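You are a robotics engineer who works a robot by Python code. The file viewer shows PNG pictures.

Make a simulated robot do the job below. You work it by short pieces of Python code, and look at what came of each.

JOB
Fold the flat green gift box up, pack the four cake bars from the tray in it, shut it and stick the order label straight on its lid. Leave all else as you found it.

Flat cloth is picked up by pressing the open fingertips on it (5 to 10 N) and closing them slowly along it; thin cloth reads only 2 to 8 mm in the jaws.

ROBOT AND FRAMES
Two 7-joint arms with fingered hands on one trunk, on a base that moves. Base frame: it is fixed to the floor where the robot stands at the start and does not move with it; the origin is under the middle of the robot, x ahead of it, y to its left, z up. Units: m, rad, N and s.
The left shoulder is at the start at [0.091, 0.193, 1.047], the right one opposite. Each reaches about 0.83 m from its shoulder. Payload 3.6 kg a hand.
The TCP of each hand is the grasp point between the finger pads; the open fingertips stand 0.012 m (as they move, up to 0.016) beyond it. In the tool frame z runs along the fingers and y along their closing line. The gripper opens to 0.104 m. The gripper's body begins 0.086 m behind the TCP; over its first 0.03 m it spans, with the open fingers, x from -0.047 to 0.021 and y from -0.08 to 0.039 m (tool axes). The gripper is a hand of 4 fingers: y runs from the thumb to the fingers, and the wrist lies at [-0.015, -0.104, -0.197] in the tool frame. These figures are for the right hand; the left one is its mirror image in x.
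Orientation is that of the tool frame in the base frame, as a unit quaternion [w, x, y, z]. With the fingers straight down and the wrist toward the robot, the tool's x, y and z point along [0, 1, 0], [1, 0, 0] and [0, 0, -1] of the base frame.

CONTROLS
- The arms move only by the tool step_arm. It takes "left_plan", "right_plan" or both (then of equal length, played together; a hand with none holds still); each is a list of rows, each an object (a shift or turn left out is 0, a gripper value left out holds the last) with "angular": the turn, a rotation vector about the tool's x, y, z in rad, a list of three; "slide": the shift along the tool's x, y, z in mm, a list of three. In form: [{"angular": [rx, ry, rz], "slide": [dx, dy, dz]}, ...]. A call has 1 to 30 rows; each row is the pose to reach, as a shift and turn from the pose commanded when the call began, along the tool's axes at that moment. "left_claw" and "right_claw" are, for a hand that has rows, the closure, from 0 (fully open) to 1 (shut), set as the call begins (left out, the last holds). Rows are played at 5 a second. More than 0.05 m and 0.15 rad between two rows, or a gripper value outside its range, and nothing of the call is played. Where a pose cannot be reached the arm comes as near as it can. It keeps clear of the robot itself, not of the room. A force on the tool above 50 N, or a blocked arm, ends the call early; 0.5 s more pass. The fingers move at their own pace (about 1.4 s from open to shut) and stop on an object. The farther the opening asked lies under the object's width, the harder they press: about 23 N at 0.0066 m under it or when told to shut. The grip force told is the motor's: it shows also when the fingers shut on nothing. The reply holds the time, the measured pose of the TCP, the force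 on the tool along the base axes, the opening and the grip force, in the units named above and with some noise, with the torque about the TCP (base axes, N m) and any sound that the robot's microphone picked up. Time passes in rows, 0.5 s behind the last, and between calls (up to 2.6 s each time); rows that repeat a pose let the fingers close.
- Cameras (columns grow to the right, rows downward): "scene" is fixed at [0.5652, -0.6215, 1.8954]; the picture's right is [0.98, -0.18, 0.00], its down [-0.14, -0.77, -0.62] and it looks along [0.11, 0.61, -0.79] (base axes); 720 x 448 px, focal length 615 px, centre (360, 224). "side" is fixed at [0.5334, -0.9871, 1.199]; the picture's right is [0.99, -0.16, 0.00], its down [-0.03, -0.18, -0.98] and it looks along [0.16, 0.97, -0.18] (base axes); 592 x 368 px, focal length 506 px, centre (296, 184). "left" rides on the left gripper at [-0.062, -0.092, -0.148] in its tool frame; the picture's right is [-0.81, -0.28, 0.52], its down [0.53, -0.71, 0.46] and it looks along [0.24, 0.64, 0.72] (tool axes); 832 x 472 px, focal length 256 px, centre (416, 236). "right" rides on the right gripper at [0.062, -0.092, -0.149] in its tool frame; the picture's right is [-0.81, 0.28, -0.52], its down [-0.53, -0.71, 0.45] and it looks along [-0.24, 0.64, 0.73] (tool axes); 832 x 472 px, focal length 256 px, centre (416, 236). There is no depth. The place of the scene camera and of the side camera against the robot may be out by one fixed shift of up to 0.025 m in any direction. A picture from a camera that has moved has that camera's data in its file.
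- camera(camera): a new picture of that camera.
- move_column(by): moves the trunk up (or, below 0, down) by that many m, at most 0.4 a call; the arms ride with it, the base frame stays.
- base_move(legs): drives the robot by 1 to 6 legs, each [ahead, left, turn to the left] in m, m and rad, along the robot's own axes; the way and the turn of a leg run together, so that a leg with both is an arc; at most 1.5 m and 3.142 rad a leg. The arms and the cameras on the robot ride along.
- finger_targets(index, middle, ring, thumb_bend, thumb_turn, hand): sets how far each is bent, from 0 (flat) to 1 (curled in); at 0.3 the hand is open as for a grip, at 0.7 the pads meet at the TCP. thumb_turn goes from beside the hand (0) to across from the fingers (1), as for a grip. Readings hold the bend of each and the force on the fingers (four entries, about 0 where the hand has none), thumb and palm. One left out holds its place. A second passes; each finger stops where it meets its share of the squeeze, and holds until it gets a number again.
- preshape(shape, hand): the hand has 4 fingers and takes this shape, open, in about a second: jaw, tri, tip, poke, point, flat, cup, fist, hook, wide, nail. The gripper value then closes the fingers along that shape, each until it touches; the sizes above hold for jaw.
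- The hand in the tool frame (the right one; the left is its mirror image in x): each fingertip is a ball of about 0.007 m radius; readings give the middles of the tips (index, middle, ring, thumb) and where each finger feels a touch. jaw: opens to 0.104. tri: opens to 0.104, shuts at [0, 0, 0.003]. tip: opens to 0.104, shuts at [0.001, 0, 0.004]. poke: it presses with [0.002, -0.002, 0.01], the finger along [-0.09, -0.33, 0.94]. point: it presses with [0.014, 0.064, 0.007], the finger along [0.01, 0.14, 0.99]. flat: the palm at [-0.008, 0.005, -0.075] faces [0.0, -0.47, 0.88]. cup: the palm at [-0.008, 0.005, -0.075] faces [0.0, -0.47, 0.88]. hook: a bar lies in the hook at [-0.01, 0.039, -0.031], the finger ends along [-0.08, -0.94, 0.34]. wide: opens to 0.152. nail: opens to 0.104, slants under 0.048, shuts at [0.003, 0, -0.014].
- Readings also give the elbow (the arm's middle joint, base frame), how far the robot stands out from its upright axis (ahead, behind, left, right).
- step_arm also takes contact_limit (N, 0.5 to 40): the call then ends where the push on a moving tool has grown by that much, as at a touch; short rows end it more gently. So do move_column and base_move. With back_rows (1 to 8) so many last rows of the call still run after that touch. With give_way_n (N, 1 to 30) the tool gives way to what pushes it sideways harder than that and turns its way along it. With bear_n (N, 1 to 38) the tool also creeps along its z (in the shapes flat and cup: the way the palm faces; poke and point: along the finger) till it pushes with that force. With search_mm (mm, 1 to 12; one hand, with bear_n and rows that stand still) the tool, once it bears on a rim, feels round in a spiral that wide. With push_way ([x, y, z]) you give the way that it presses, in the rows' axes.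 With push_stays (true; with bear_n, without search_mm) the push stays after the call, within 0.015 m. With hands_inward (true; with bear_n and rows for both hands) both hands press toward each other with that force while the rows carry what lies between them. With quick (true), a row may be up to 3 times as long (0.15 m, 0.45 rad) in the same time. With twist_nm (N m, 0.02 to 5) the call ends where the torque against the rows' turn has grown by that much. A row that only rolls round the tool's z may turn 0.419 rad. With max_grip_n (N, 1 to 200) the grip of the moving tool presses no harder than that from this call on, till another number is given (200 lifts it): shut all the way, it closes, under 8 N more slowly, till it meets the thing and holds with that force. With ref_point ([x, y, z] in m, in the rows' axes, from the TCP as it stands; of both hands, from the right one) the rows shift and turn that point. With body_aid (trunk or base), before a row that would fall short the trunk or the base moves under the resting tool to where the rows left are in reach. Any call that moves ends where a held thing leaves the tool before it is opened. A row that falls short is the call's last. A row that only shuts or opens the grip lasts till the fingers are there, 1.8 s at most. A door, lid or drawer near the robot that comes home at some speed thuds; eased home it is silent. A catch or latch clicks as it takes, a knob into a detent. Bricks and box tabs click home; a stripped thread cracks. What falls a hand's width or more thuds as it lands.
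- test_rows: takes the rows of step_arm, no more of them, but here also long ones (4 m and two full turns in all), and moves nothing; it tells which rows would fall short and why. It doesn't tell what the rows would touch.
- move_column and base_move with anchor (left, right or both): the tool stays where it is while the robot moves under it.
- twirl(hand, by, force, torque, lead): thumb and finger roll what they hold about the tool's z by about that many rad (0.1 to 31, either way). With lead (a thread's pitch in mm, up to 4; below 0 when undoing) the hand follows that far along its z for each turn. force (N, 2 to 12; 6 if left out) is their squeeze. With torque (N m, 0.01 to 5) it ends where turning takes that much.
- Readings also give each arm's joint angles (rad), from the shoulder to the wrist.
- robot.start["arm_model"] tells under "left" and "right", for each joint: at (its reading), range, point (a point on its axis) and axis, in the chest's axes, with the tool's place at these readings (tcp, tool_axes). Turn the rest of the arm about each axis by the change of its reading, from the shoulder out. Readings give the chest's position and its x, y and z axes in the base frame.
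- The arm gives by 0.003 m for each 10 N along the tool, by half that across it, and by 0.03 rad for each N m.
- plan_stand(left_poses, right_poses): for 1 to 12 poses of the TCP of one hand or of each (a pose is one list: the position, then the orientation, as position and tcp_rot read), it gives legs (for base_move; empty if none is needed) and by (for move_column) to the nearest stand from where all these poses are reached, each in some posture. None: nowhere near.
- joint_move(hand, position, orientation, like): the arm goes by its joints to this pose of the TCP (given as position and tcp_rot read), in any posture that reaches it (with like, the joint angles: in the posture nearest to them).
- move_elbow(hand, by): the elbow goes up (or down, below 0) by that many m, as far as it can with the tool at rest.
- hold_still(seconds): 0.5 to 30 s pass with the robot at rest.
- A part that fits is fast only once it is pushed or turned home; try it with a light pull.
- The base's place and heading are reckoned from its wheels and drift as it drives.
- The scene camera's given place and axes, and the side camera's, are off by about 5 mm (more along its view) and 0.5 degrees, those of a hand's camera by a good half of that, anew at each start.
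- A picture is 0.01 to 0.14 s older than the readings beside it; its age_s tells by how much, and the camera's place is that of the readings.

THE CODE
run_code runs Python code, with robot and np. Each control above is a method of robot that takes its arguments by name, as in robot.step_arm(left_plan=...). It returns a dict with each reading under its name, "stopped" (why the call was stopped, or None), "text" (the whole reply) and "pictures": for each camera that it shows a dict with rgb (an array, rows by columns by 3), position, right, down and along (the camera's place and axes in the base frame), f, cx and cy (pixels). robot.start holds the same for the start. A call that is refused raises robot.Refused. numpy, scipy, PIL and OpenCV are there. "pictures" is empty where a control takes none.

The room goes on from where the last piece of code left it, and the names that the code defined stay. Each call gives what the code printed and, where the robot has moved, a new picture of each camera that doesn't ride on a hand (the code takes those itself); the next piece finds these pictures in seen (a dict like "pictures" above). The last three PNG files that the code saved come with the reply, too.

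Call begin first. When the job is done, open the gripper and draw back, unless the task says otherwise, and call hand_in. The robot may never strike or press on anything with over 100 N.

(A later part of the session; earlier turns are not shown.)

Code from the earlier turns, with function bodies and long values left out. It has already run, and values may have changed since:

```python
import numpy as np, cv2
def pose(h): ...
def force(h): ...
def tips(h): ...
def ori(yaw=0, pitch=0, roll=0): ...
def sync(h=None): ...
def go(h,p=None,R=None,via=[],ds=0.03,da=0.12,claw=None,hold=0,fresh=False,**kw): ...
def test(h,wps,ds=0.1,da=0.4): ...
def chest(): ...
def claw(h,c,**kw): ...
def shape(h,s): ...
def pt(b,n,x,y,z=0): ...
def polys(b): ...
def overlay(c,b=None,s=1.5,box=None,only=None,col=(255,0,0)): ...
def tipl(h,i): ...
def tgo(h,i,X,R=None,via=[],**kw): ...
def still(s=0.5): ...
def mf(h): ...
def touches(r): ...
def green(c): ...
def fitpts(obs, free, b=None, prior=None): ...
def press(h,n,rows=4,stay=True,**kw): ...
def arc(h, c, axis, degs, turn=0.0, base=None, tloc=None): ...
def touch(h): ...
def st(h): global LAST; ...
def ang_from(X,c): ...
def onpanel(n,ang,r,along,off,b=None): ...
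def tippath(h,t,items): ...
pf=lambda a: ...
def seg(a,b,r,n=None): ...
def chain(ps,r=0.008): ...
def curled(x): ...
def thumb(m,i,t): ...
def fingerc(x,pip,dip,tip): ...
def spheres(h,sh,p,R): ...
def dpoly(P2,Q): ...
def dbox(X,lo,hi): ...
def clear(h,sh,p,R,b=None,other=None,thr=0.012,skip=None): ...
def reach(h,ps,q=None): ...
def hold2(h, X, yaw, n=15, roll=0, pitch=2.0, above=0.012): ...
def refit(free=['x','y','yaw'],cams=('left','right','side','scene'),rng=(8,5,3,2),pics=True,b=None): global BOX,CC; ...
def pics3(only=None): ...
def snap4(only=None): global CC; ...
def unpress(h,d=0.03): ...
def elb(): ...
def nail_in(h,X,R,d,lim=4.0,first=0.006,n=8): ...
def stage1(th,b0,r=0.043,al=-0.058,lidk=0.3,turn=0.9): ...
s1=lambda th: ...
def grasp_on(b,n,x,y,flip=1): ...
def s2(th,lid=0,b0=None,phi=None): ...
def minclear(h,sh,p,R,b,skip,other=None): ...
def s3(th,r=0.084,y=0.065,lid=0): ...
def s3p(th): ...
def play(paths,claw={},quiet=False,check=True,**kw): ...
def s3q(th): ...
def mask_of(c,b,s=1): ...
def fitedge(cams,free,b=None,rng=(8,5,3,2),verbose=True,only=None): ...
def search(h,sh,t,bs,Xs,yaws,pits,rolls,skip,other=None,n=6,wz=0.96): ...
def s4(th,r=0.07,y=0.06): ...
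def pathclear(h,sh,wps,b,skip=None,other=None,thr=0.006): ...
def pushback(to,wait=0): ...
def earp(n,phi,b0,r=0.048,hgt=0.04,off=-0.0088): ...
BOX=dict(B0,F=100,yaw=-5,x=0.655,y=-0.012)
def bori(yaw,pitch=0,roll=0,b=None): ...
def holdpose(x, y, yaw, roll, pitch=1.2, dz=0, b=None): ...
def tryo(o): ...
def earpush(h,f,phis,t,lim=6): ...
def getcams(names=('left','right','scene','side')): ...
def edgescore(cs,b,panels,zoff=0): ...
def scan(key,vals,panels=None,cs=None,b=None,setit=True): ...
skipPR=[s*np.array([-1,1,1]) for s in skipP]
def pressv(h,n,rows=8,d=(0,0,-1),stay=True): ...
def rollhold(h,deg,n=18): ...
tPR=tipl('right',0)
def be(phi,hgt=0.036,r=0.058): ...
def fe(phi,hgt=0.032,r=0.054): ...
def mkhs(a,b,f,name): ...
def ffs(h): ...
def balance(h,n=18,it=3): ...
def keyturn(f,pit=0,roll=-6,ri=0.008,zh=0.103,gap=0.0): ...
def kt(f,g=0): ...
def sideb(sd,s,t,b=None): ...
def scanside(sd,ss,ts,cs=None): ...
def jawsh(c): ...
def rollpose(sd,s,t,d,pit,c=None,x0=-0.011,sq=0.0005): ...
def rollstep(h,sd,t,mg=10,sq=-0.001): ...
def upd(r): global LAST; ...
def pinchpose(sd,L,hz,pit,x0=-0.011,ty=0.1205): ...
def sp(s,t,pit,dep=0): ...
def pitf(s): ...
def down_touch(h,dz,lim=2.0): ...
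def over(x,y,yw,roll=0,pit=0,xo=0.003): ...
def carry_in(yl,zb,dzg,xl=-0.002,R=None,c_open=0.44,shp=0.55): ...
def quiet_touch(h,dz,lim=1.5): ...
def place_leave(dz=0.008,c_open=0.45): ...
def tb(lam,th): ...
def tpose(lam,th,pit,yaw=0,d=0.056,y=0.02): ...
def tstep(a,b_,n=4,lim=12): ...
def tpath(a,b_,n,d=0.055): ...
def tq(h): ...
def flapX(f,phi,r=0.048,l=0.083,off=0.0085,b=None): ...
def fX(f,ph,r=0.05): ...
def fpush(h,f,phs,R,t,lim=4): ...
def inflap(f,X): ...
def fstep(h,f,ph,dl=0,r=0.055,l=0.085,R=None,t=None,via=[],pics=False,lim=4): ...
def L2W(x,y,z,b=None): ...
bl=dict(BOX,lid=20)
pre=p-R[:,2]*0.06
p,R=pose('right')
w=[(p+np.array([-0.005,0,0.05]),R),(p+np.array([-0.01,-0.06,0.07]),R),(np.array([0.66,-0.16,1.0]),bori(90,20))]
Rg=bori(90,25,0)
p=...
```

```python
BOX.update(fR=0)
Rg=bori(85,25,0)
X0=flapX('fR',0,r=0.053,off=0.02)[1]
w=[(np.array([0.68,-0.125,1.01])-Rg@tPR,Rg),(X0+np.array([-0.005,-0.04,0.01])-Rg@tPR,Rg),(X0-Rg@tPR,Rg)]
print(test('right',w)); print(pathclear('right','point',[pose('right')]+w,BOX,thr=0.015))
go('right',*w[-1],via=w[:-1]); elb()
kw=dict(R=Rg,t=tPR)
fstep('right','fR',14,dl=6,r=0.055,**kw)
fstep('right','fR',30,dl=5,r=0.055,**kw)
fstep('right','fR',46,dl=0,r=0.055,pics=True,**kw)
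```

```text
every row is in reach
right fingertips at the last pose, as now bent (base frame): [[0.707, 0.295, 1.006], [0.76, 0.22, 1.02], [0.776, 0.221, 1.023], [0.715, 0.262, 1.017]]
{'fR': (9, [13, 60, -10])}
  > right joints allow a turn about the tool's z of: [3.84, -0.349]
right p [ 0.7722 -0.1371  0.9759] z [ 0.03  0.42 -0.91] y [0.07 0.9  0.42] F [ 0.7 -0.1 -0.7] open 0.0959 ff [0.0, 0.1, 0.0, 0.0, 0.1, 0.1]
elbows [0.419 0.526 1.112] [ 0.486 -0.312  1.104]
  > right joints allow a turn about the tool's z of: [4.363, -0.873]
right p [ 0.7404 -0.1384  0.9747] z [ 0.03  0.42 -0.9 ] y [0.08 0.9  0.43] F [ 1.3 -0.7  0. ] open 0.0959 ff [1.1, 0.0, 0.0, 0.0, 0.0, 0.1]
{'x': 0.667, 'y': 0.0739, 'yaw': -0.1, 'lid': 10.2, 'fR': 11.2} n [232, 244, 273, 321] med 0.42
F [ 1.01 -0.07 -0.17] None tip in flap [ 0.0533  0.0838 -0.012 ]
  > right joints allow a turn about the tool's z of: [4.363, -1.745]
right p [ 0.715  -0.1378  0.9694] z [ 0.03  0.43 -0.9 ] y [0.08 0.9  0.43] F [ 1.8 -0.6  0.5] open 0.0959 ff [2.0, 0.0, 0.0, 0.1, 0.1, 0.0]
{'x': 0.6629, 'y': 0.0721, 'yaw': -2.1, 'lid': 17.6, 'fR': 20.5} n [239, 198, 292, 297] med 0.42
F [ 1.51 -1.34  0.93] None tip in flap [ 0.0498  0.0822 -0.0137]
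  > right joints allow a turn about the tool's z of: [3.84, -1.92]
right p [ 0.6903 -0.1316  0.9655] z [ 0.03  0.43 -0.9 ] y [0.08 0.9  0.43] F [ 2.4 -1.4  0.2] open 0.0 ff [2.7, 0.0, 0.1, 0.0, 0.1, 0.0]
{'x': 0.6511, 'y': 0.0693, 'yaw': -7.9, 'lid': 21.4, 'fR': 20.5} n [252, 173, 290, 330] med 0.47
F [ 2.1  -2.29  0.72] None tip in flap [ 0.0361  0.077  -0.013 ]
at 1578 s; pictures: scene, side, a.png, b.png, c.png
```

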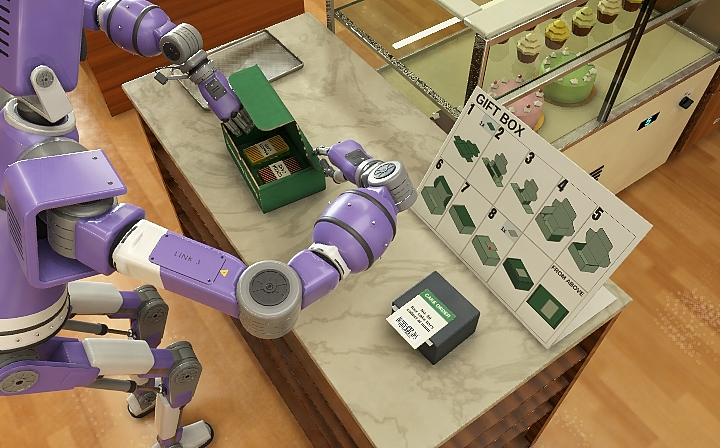

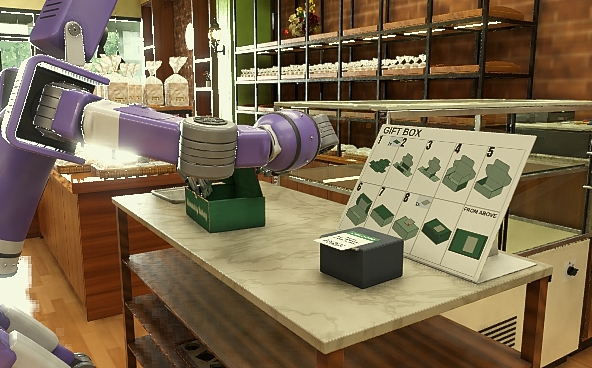

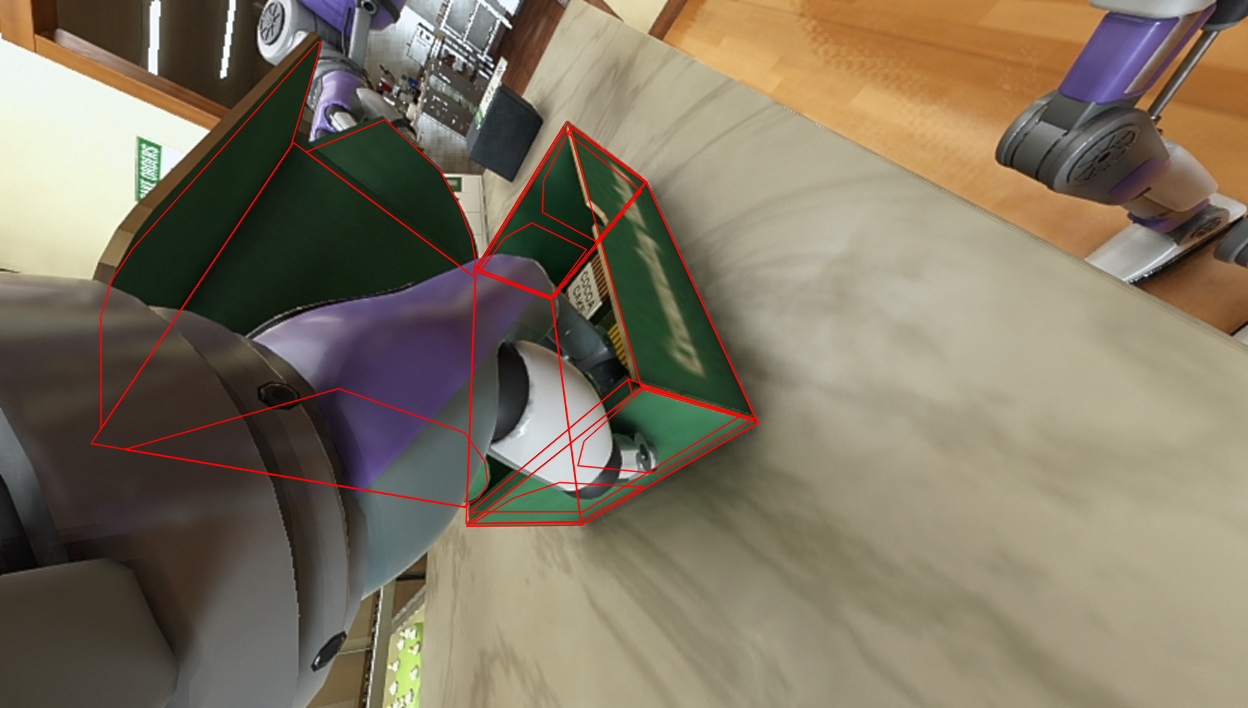

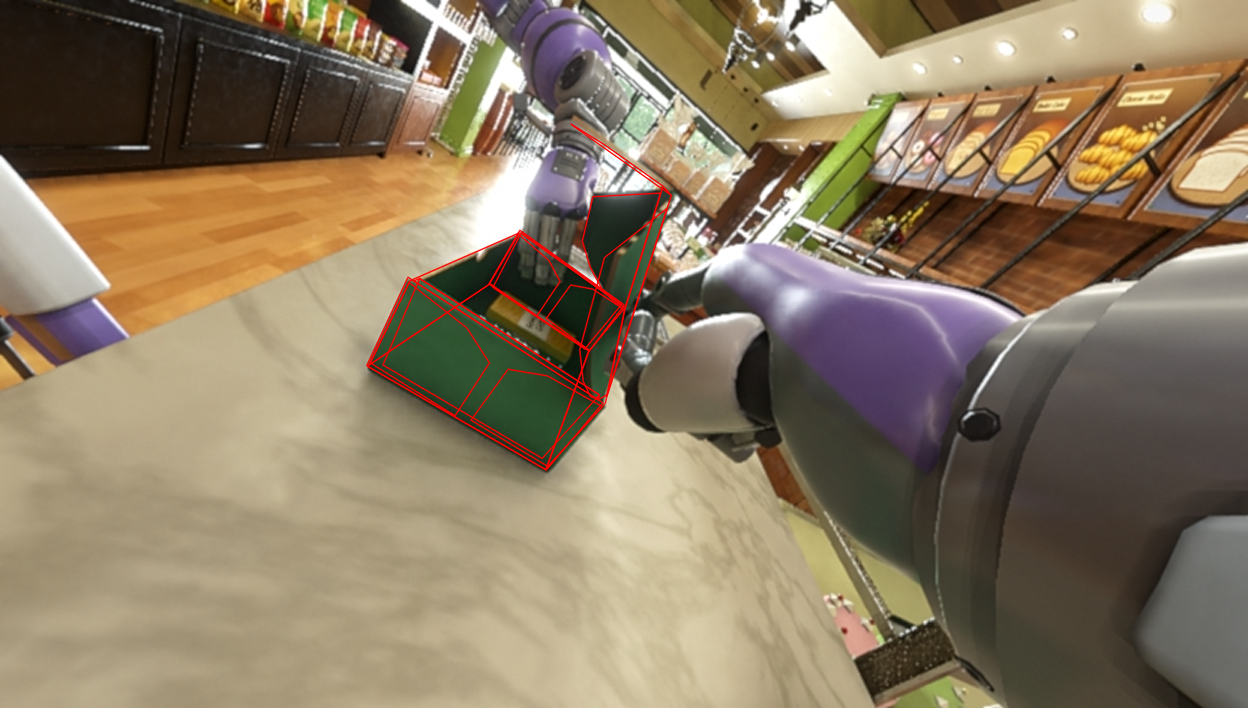

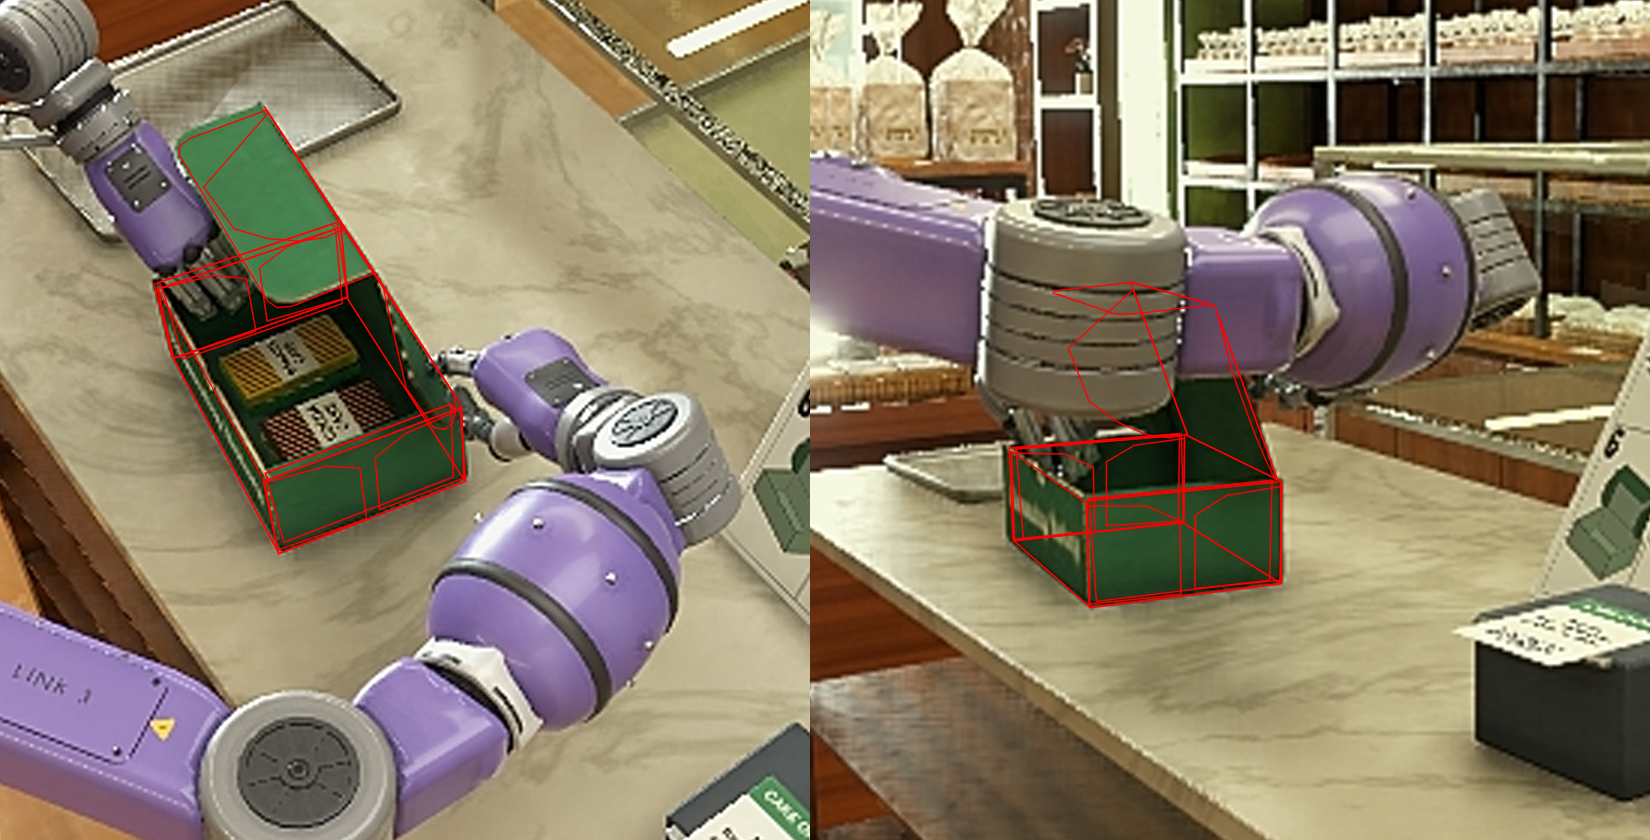

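```python
p,R=pose('right')
go('right',p+np.array([0.055,-0.025,0.008]),Rg)
st('right')
BOX.update(lid=6,fR=2)
refit(['x','y','yaw','lid','fR','fL'],pics=True)
print(force('left'))
```

```text
> right joints allow a turn about the tool's z of: [4.189, -0.524]
right p [ 0.746  -0.1569  0.9752] z [ 0.03  0.43 -0.9 ] y [0.07 0.9  0.43] F [ 1.  -0.8  0.7] open 0.0 ff [0.0, 0.0, 0.1, 0.1, 0.0, 0.1]
right F [ 0.07 -0.01  0.  ] idx [ 0.7364 -0.0987  1.0011] thb [ 0.7292 -0.1388  1.0133] ff [0.1, 0.0, 0.0, 0.0, 0.1, 0.0] None []
{'x': 0.6502, 'y': 0.0697, 'yaw': -7.5, 'lid': 8.0, 'fR': 9.3, 'fL': 83.7} n [248, 275, 284, 267] med 0.56
[-1.5152 -0.1852  8.8   ]
at 1579 s; pictures: scene, side, a.png, b.png, c.png
```

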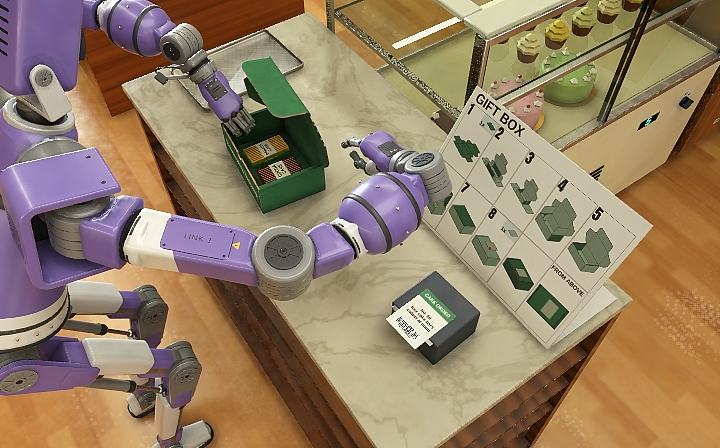

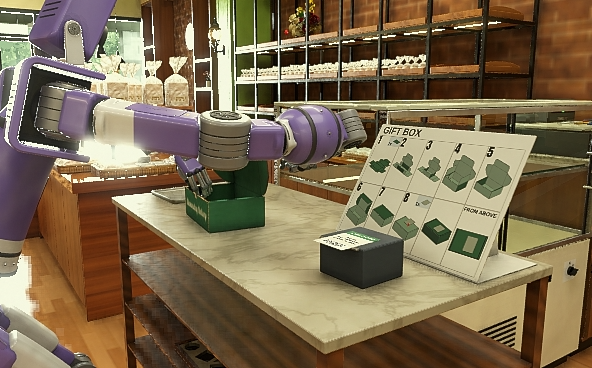

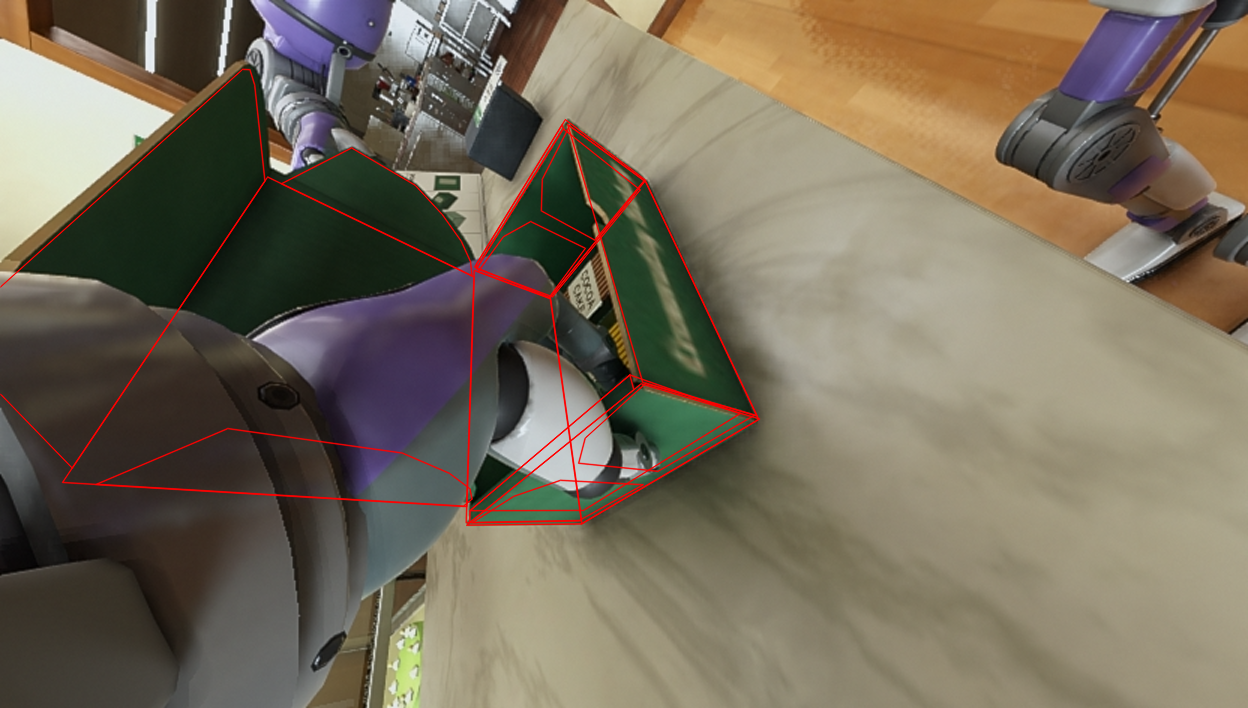

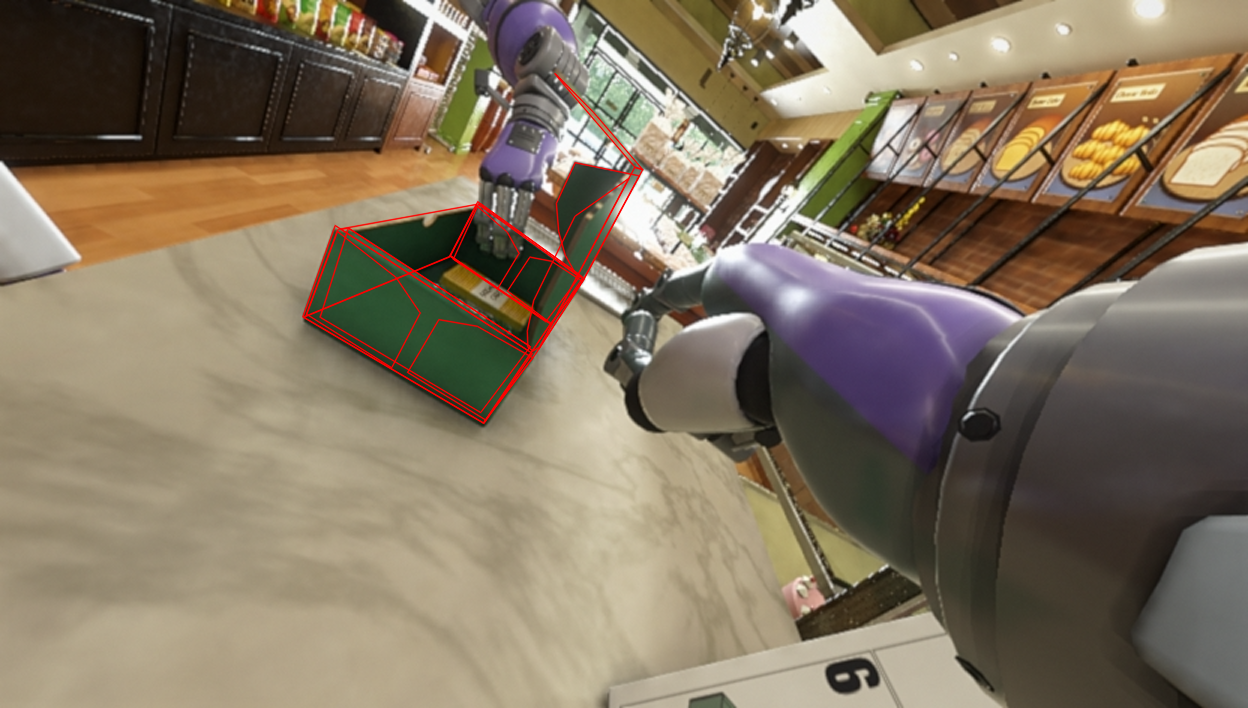

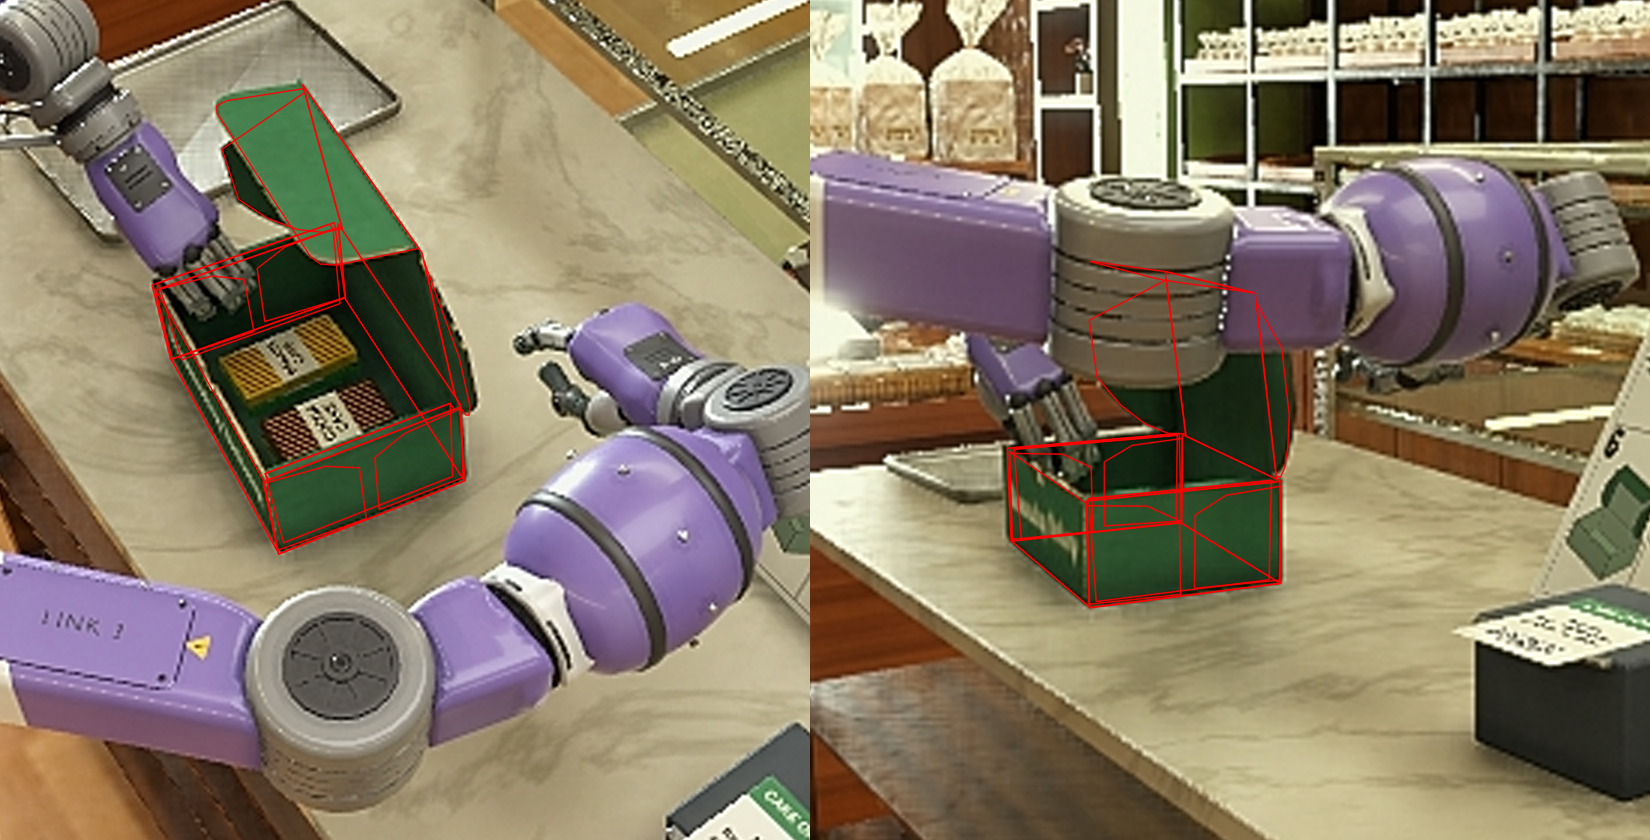

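```python
claw('left',1.0,max_grip_n=28); pressv('left',13); st('left')
BOX.update(fL=89,fR=7)
Rg=bori(88,25,0)
X0=flapX('fR',7,r=0.06,l=0.076,off=0.022)[1]
go('right',X0-Rg@tPR,Rg)
kw=dict(R=Rg,t=tPR,l=0.076)
fstep('right','fR',18,dl=7,r=0.061,**kw)
for i in range(3):
    fstep('right','fR',BOX['fR']+12,dl=1,r=0.062,pics=(i==2),**kw)
```

```text
left F [-0.02 -0.35 12.93] idx [0.6255 0.1753 0.8847] thb [0.6323 0.1923 0.8864] ff [10.5, 9.5, 4.6, 0.0, 24.1, 0.0] left_touch: [[-0.006, 0.0031, 0.0028], [0.012, 0.0057, 0.0042], [0.0264, 0.0071, 0.0005], [-0.0002, -0.0058, 0.0025]] []
  > right joints allow a turn about the tool's z of: [4.014, -1.745]
right p [ 0.7153 -0.1612  0.9675] z [ 0.07  0.41 -0.91] y [0.15 0.89 0.42] F [-0.3 -0.6  0.4] open 0.0 ff [0.0, 0.1, 0.1, 0.1, 0.0, 0.0]
  > right joints allow a turn about the tool's z of: [0.873, -2.094]
right p [ 0.6825 -0.1549  0.9617] z [ 0.07  0.42 -0.91] y [0.15 0.89 0.42] F [1.4 0.2 0.5] open 0.0959 ff [1.9, 0.0, 0.0, 0.0, 0.0, 0.0]
{'x': 0.6515, 'y': 0.0698, 'yaw': -7.9, 'lid': 15.4, 'fR': 21.2} n [234, 159, 306, 254] med 0.53
F [ 1.31  0.19 -0.12] None tip in flap [ 0.0606  0.0732 -0.0136]
  > right joints allow a turn about the tool's z of: [0.873, -2.094]
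right p [ 0.6664 -0.1489  0.9569] z [ 0.07  0.42 -0.91] y [0.15 0.89 0.42] F [ 2.1 -1.1 -0.6] open 0.0959 ff [2.2, 0.0, 0.1, 0.0, 0.0, 0.0]
{'x': 0.6509, 'y': 0.0696, 'yaw': -8.5, 'lid': 20.0, 'fR': 32.7} n [233, 145, 274, 285] med 0.47
F [ 2.25 -0.93  0.09] None tip in flap [ 0.0582  0.0738 -0.0148]
  > right joints allow a turn about the tool's z of: [0.698, -2.269]
right p [ 0.651  -0.1403  0.9501] z [ 0.07  0.42 -0.9 ] y [0.15 0.89 0.43] F [ 2.5 -1.9  1.8] open 0.0 ff [2.7, 0.0, 0.1, 0.1, 0.1, 0.0]
{'x': 0.6498, 'y': 0.0698, 'yaw': -8.9, 'lid': 19.3, 'fR': 53.7} n [227, 125, 268, 283] med 0.43
F [ 2.41 -1.61  0.72] None tip in flap [ 0.0578  0.0728 -0.0191]
  > right joints allow a turn about the tool's z of: [0.698, -2.443]
right p [ 0.6366 -0.121   0.9441] z [ 0.07  0.42 -0.91] y [0.14 0.89 0.42] F [ 0.1 -0.6  1.6] open 0.0 ff [1.5, 0.0, 0.1, 0.1, 0.0, 0.0]
{'x': 0.649, 'y': 0.0697, 'yaw': -9.1, 'lid': 14.6, 'fR': 67.3} n [232, 125, 273, 210] med 0.44
F [ 0.07 -1.35  0.54] None tip in flap [ 0.0666  0.0672 -0.0074]
at 1590 s; pictures: scene, side, a.png, b.png, c.png
```

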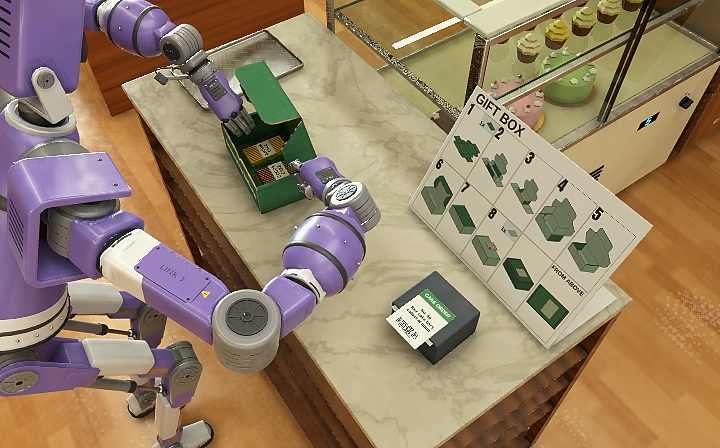

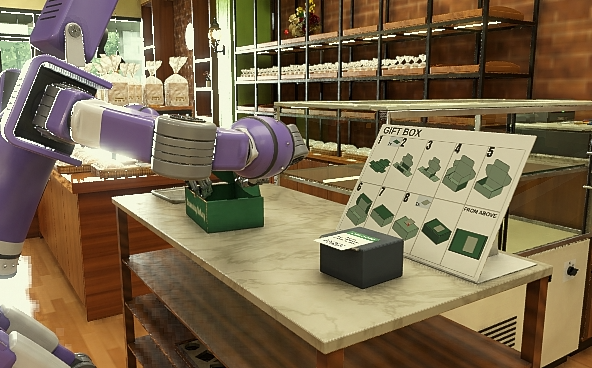

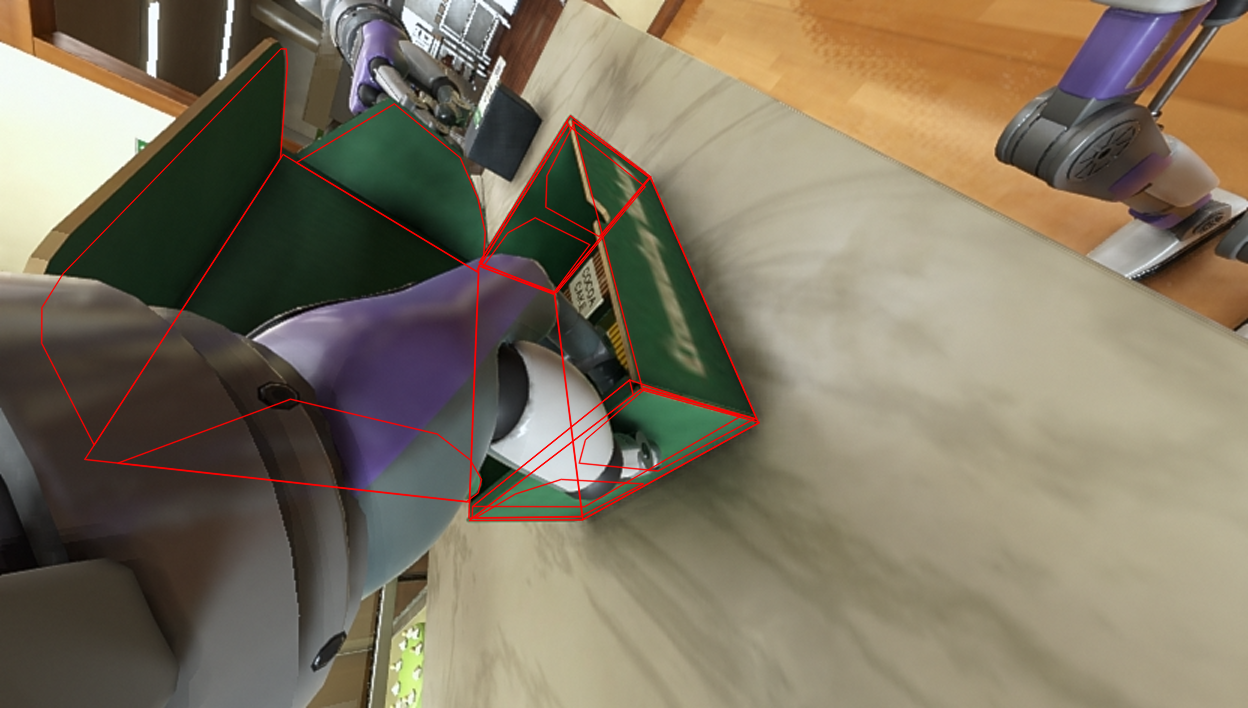

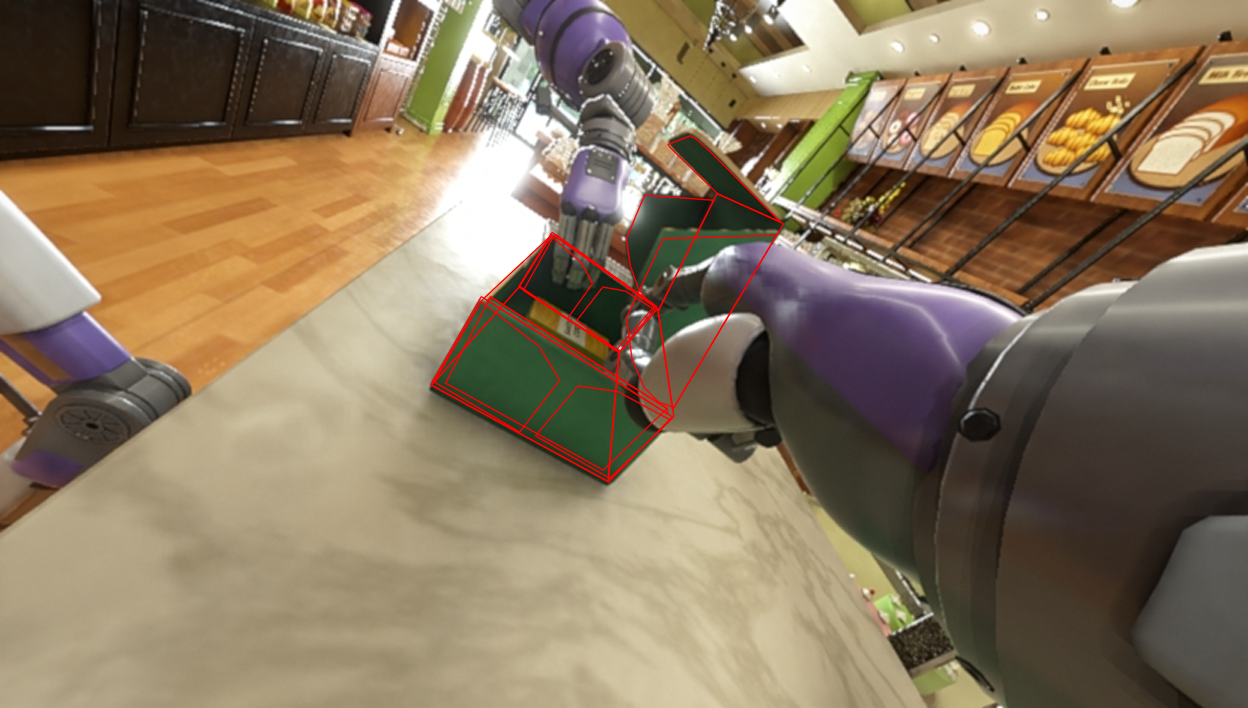

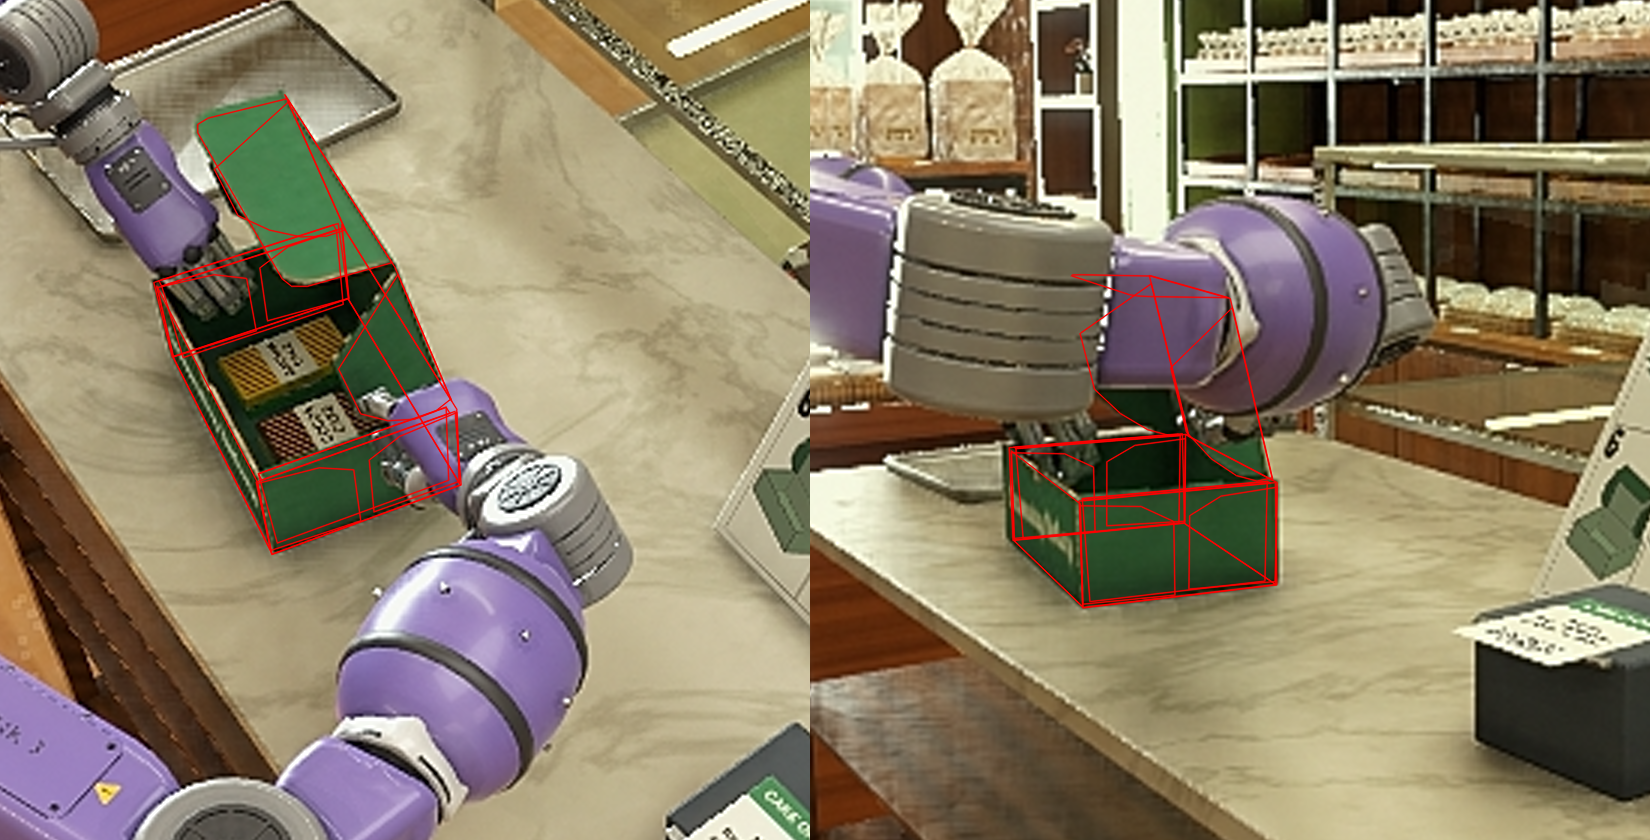

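```python
p,R=pose('right')
go('right',p+np.array([0.012,-0.045,0.008]),Rg)
BOX.update(fR=40,lid=10)
refit(['x','y','yaw','lid','fR'],pics=False)
b,X=flapX('fR',BOX['fR'],r=0.052,l=0.085,off=0.02)
go('right',X-Rg@tPR,Rg,contact_limit=2)
kw=dict(R=Rg,t=tPR,l=0.085)
fstep('right','fR',62,dl=5,r=0.05,**kw)
fstep('right','fR',82,dl=-1,r=0.045,**kw)
fstep('right','fR',100,dl=-1,r=0.043,pics=True,**kw)
```

```text
> right joints allow a turn about the tool's z of: [0.873, -2.094]
right p [ 0.6492 -0.167   0.95  ] z [ 0.07  0.42 -0.91] y [0.15 0.89 0.42] F [ 0.2 -1.   0.7] open 0.096 ff [0.0, 0.0, 0.0, 0.0, 0.1, 0.0]
{'x': 0.6493, 'y': 0.07, 'yaw': -9.0, 'lid': 9.1, 'fR': 50.5} n [247, 141, 278, 236] med 0.5
  > right joints allow a turn about the tool's z of: [0.873, -2.094]
right p [ 0.6681 -0.1438  0.971 ] z [ 0.07  0.42 -0.91] y [0.15 0.9  0.42] F [ 0.  -0.4 -0.5] open 0.096 ff [0.1, 0.1, 0.0, 0.1, 0.0, 0.0]
  > right joints allow a turn about the tool's z of: [0.698, -2.269]
right p [ 0.6534 -0.1224  0.9638] z [ 0.07  0.42 -0.91] y [0.15 0.89 0.42] F [ 0.6 -1.9 -0.6] open 0.096 ff [1.6, 0.0, 0.0, 0.1, 0.0, 0.1]
{'x': 0.6502, 'y': 0.0696, 'yaw': -8.6, 'lid': 12.3, 'fR': 68.2} n [220, 136, 284, 214] med 0.49
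F [ 0.88 -1.45 -0.14] None tip in flap [ 0.0521  0.0806 -0.0149]
  > right joints allow a turn about the tool's z of: [0.698, -2.269]
right p [ 0.6582 -0.1059  0.9652] z [ 0.07  0.42 -0.91] y [0.15 0.89 0.43] F [ 0.2 -1.1  0. ] open 0.0 ff [1.6, 0.0, 0.0, 0.0, 0.1, 0.0]
{'x': 0.6528, 'y': 0.0727, 'yaw': -7.3, 'lid': 10.3, 'fR': 69.8} n [256, 108, 275, 242] med 0.5
F [-0.08 -1.68  0.27] None tip in flap [ 0.0525  0.0817 -0.0009]
  > right joints allow a turn about the tool's z of: [0.698, -2.269]
right p [ 0.6684 -0.0899  0.9687] z [ 0.07  0.42 -0.91] y [0.15 0.89 0.43] F [-0.1 -1.6  0.8] open 0.096 ff [1.9, 0.0, 0.0, 0.0, 0.1, 0.0]
{'x': 0.6556, 'y': 0.0733, 'yaw': -5.5, 'lid': 8.6, 'fR': 95.1} n [245, 115, 274, 260] med 0.44
F [ 0.1  -2.16 -0.29] None tip in flap [ 0.0474  0.0832 -0.0084]
at 1598 s; pictures: scene, side, a.png, b.png, c.png
```

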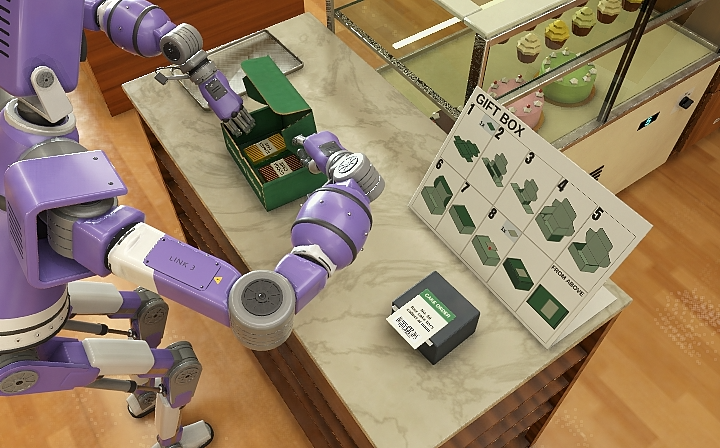

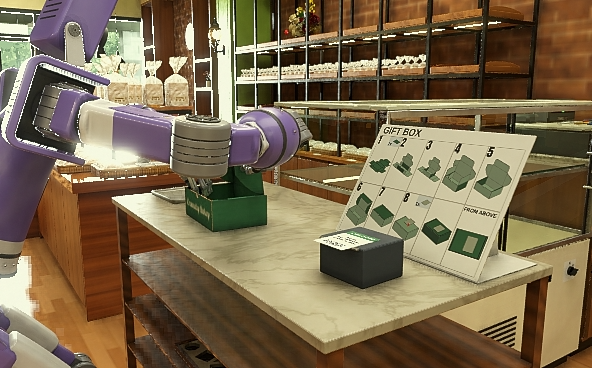

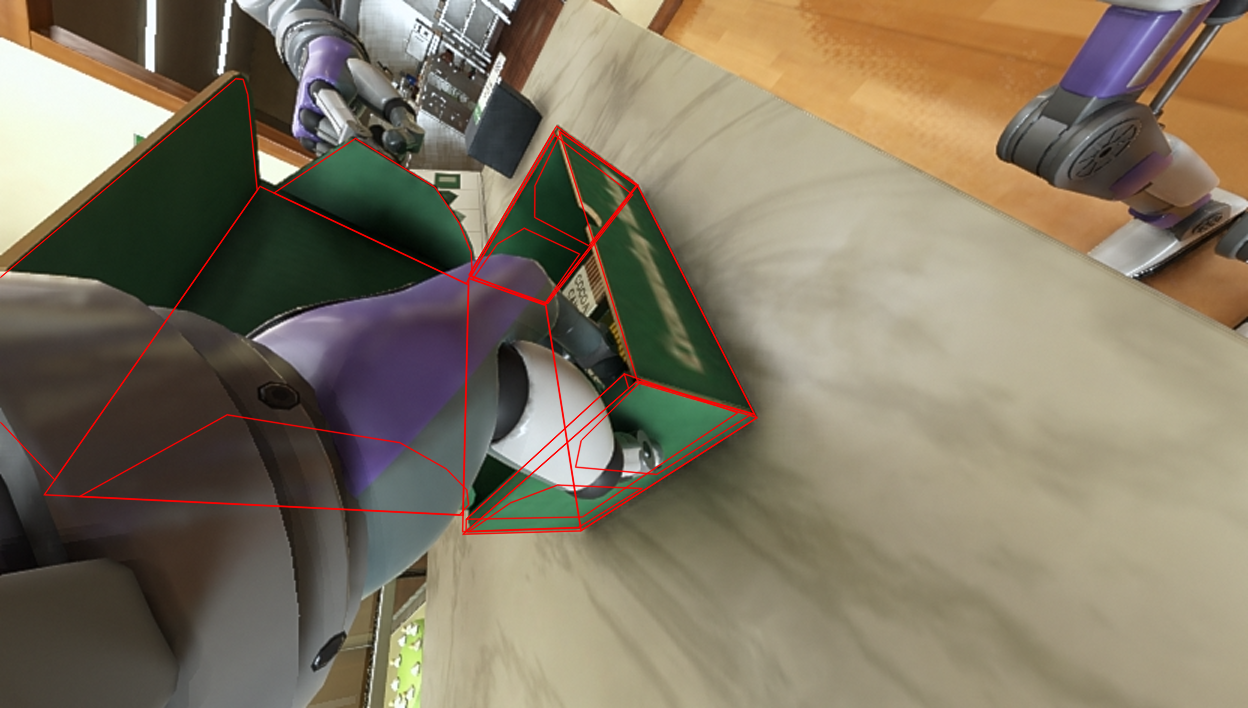

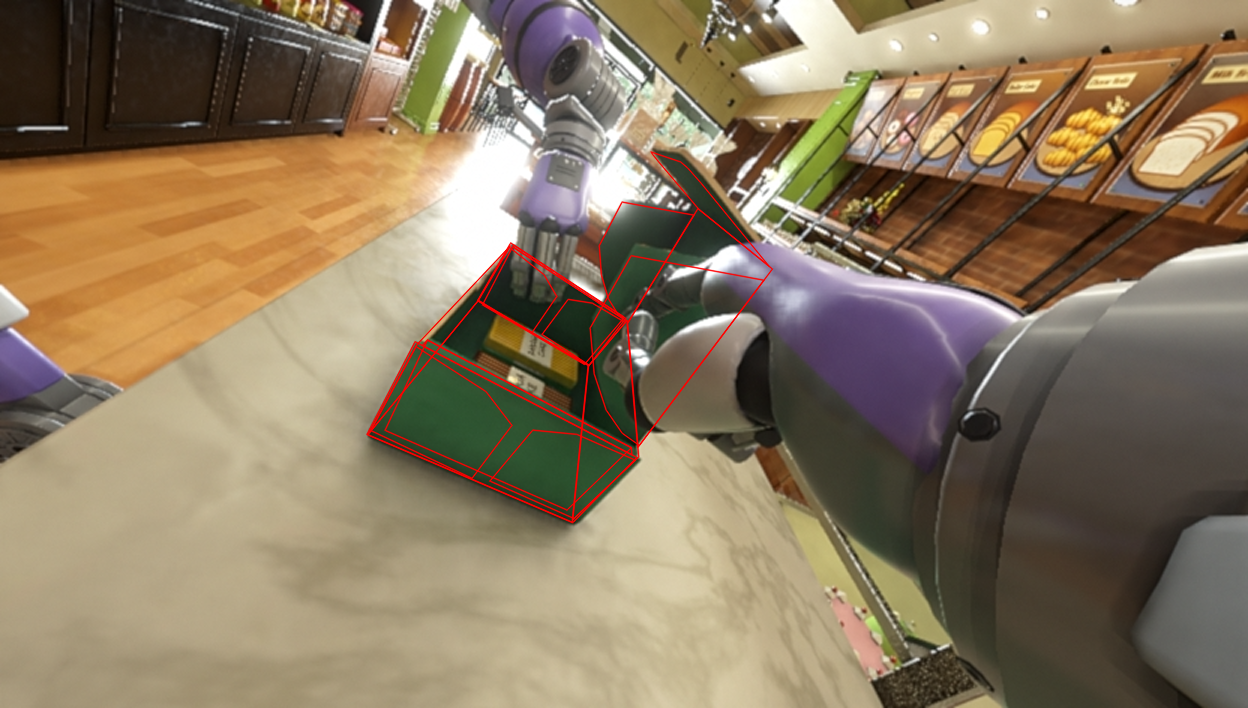

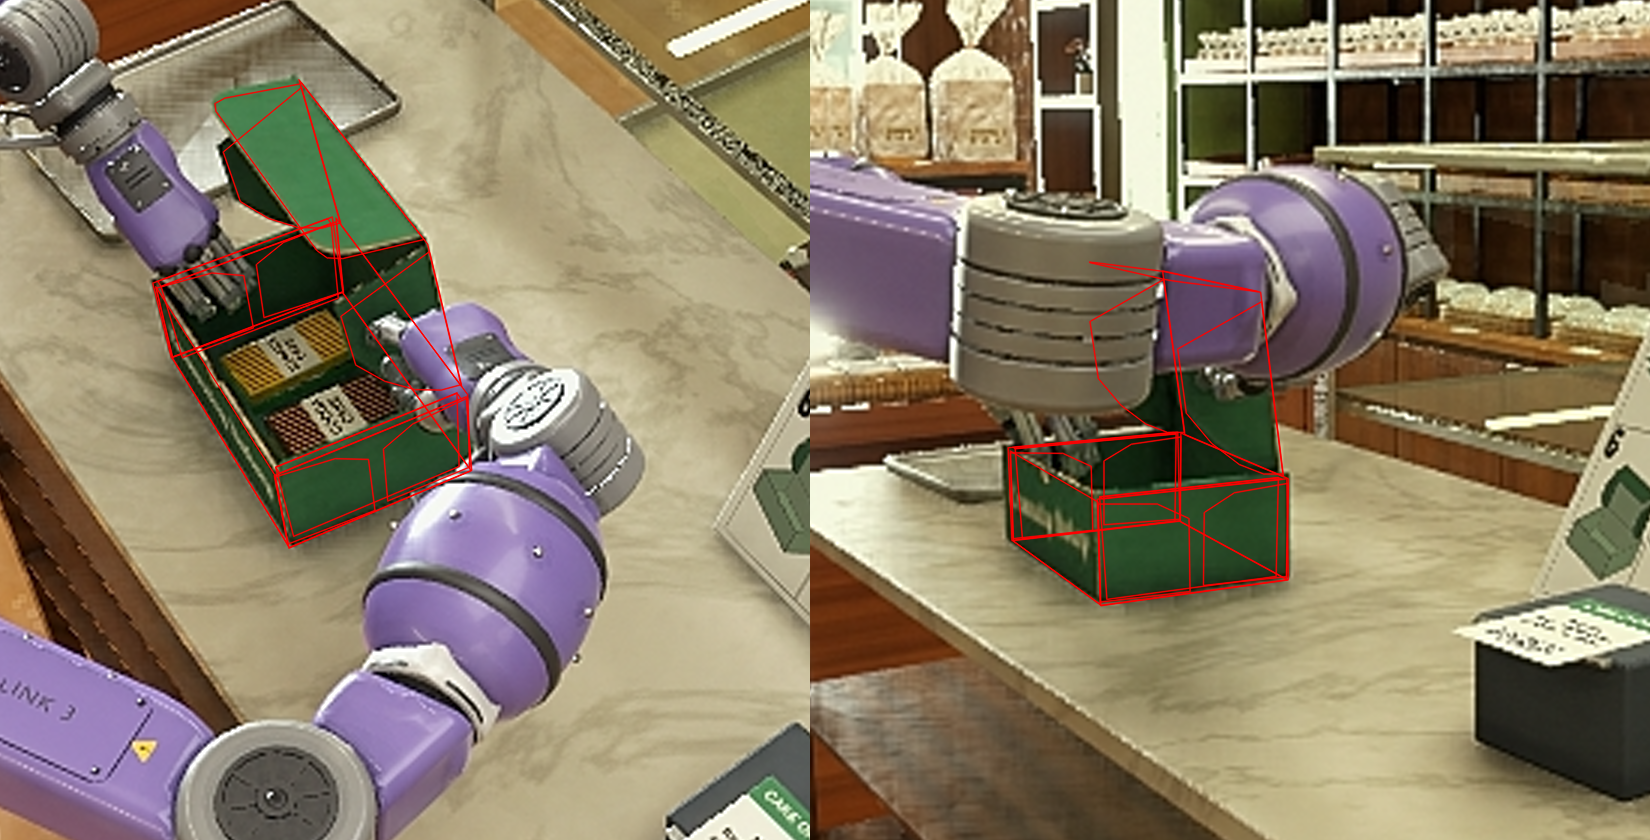

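```python
fstep('right','fR',113,dl=0,r=0.044,**kw)
fstep('right','fR',125,dl=0,r=float(np.clip(inflap('fR',tips('right')[0])[0]-0.003,0.035,0.05)),pics=True,**kw)
```

```text
> right joints allow a turn about the tool's z of: [0.698, -2.269]
right p [ 0.6747 -0.0785  0.9704] z [ 0.07  0.42 -0.91] y [0.14 0.9  0.42] F [-0.8 -1.8  0.6] open 0.0001 ff [1.6, 0.0, 0.0, 0.0, 0.1, 0.1]
{'x': 0.6577, 'y': 0.0737, 'yaw': -4.4, 'lid': 7.2, 'fR': 110.1} n [250, 109, 286, 226] med 0.5
F [-0.21 -1.97 -0.41] None tip in flap [ 0.0488  0.0826 -0.0109]
  > right joints allow a turn about the tool's z of: [0.698, -2.269]
right p [ 0.6824 -0.0688  0.9731] z [ 0.07  0.42 -0.91] y [0.14 0.9  0.42] F [-0.8 -1.1 -0.2] open 0.0001 ff [1.5, 0.1, 0.0, 0.0, 0.0, 0.0]
{'x': 0.6639, 'y': 0.0755, 'yaw': -1.2, 'lid': 6.0, 'fR': 116.0} n [220, 103, 277, 246] med 0.49
F [-0.3  -1.76 -0.43] None tip in flap [ 0.0563  0.0853 -0.011 ]
at 1600 s; pictures: scene, side, a.png, b.png, c.png
```

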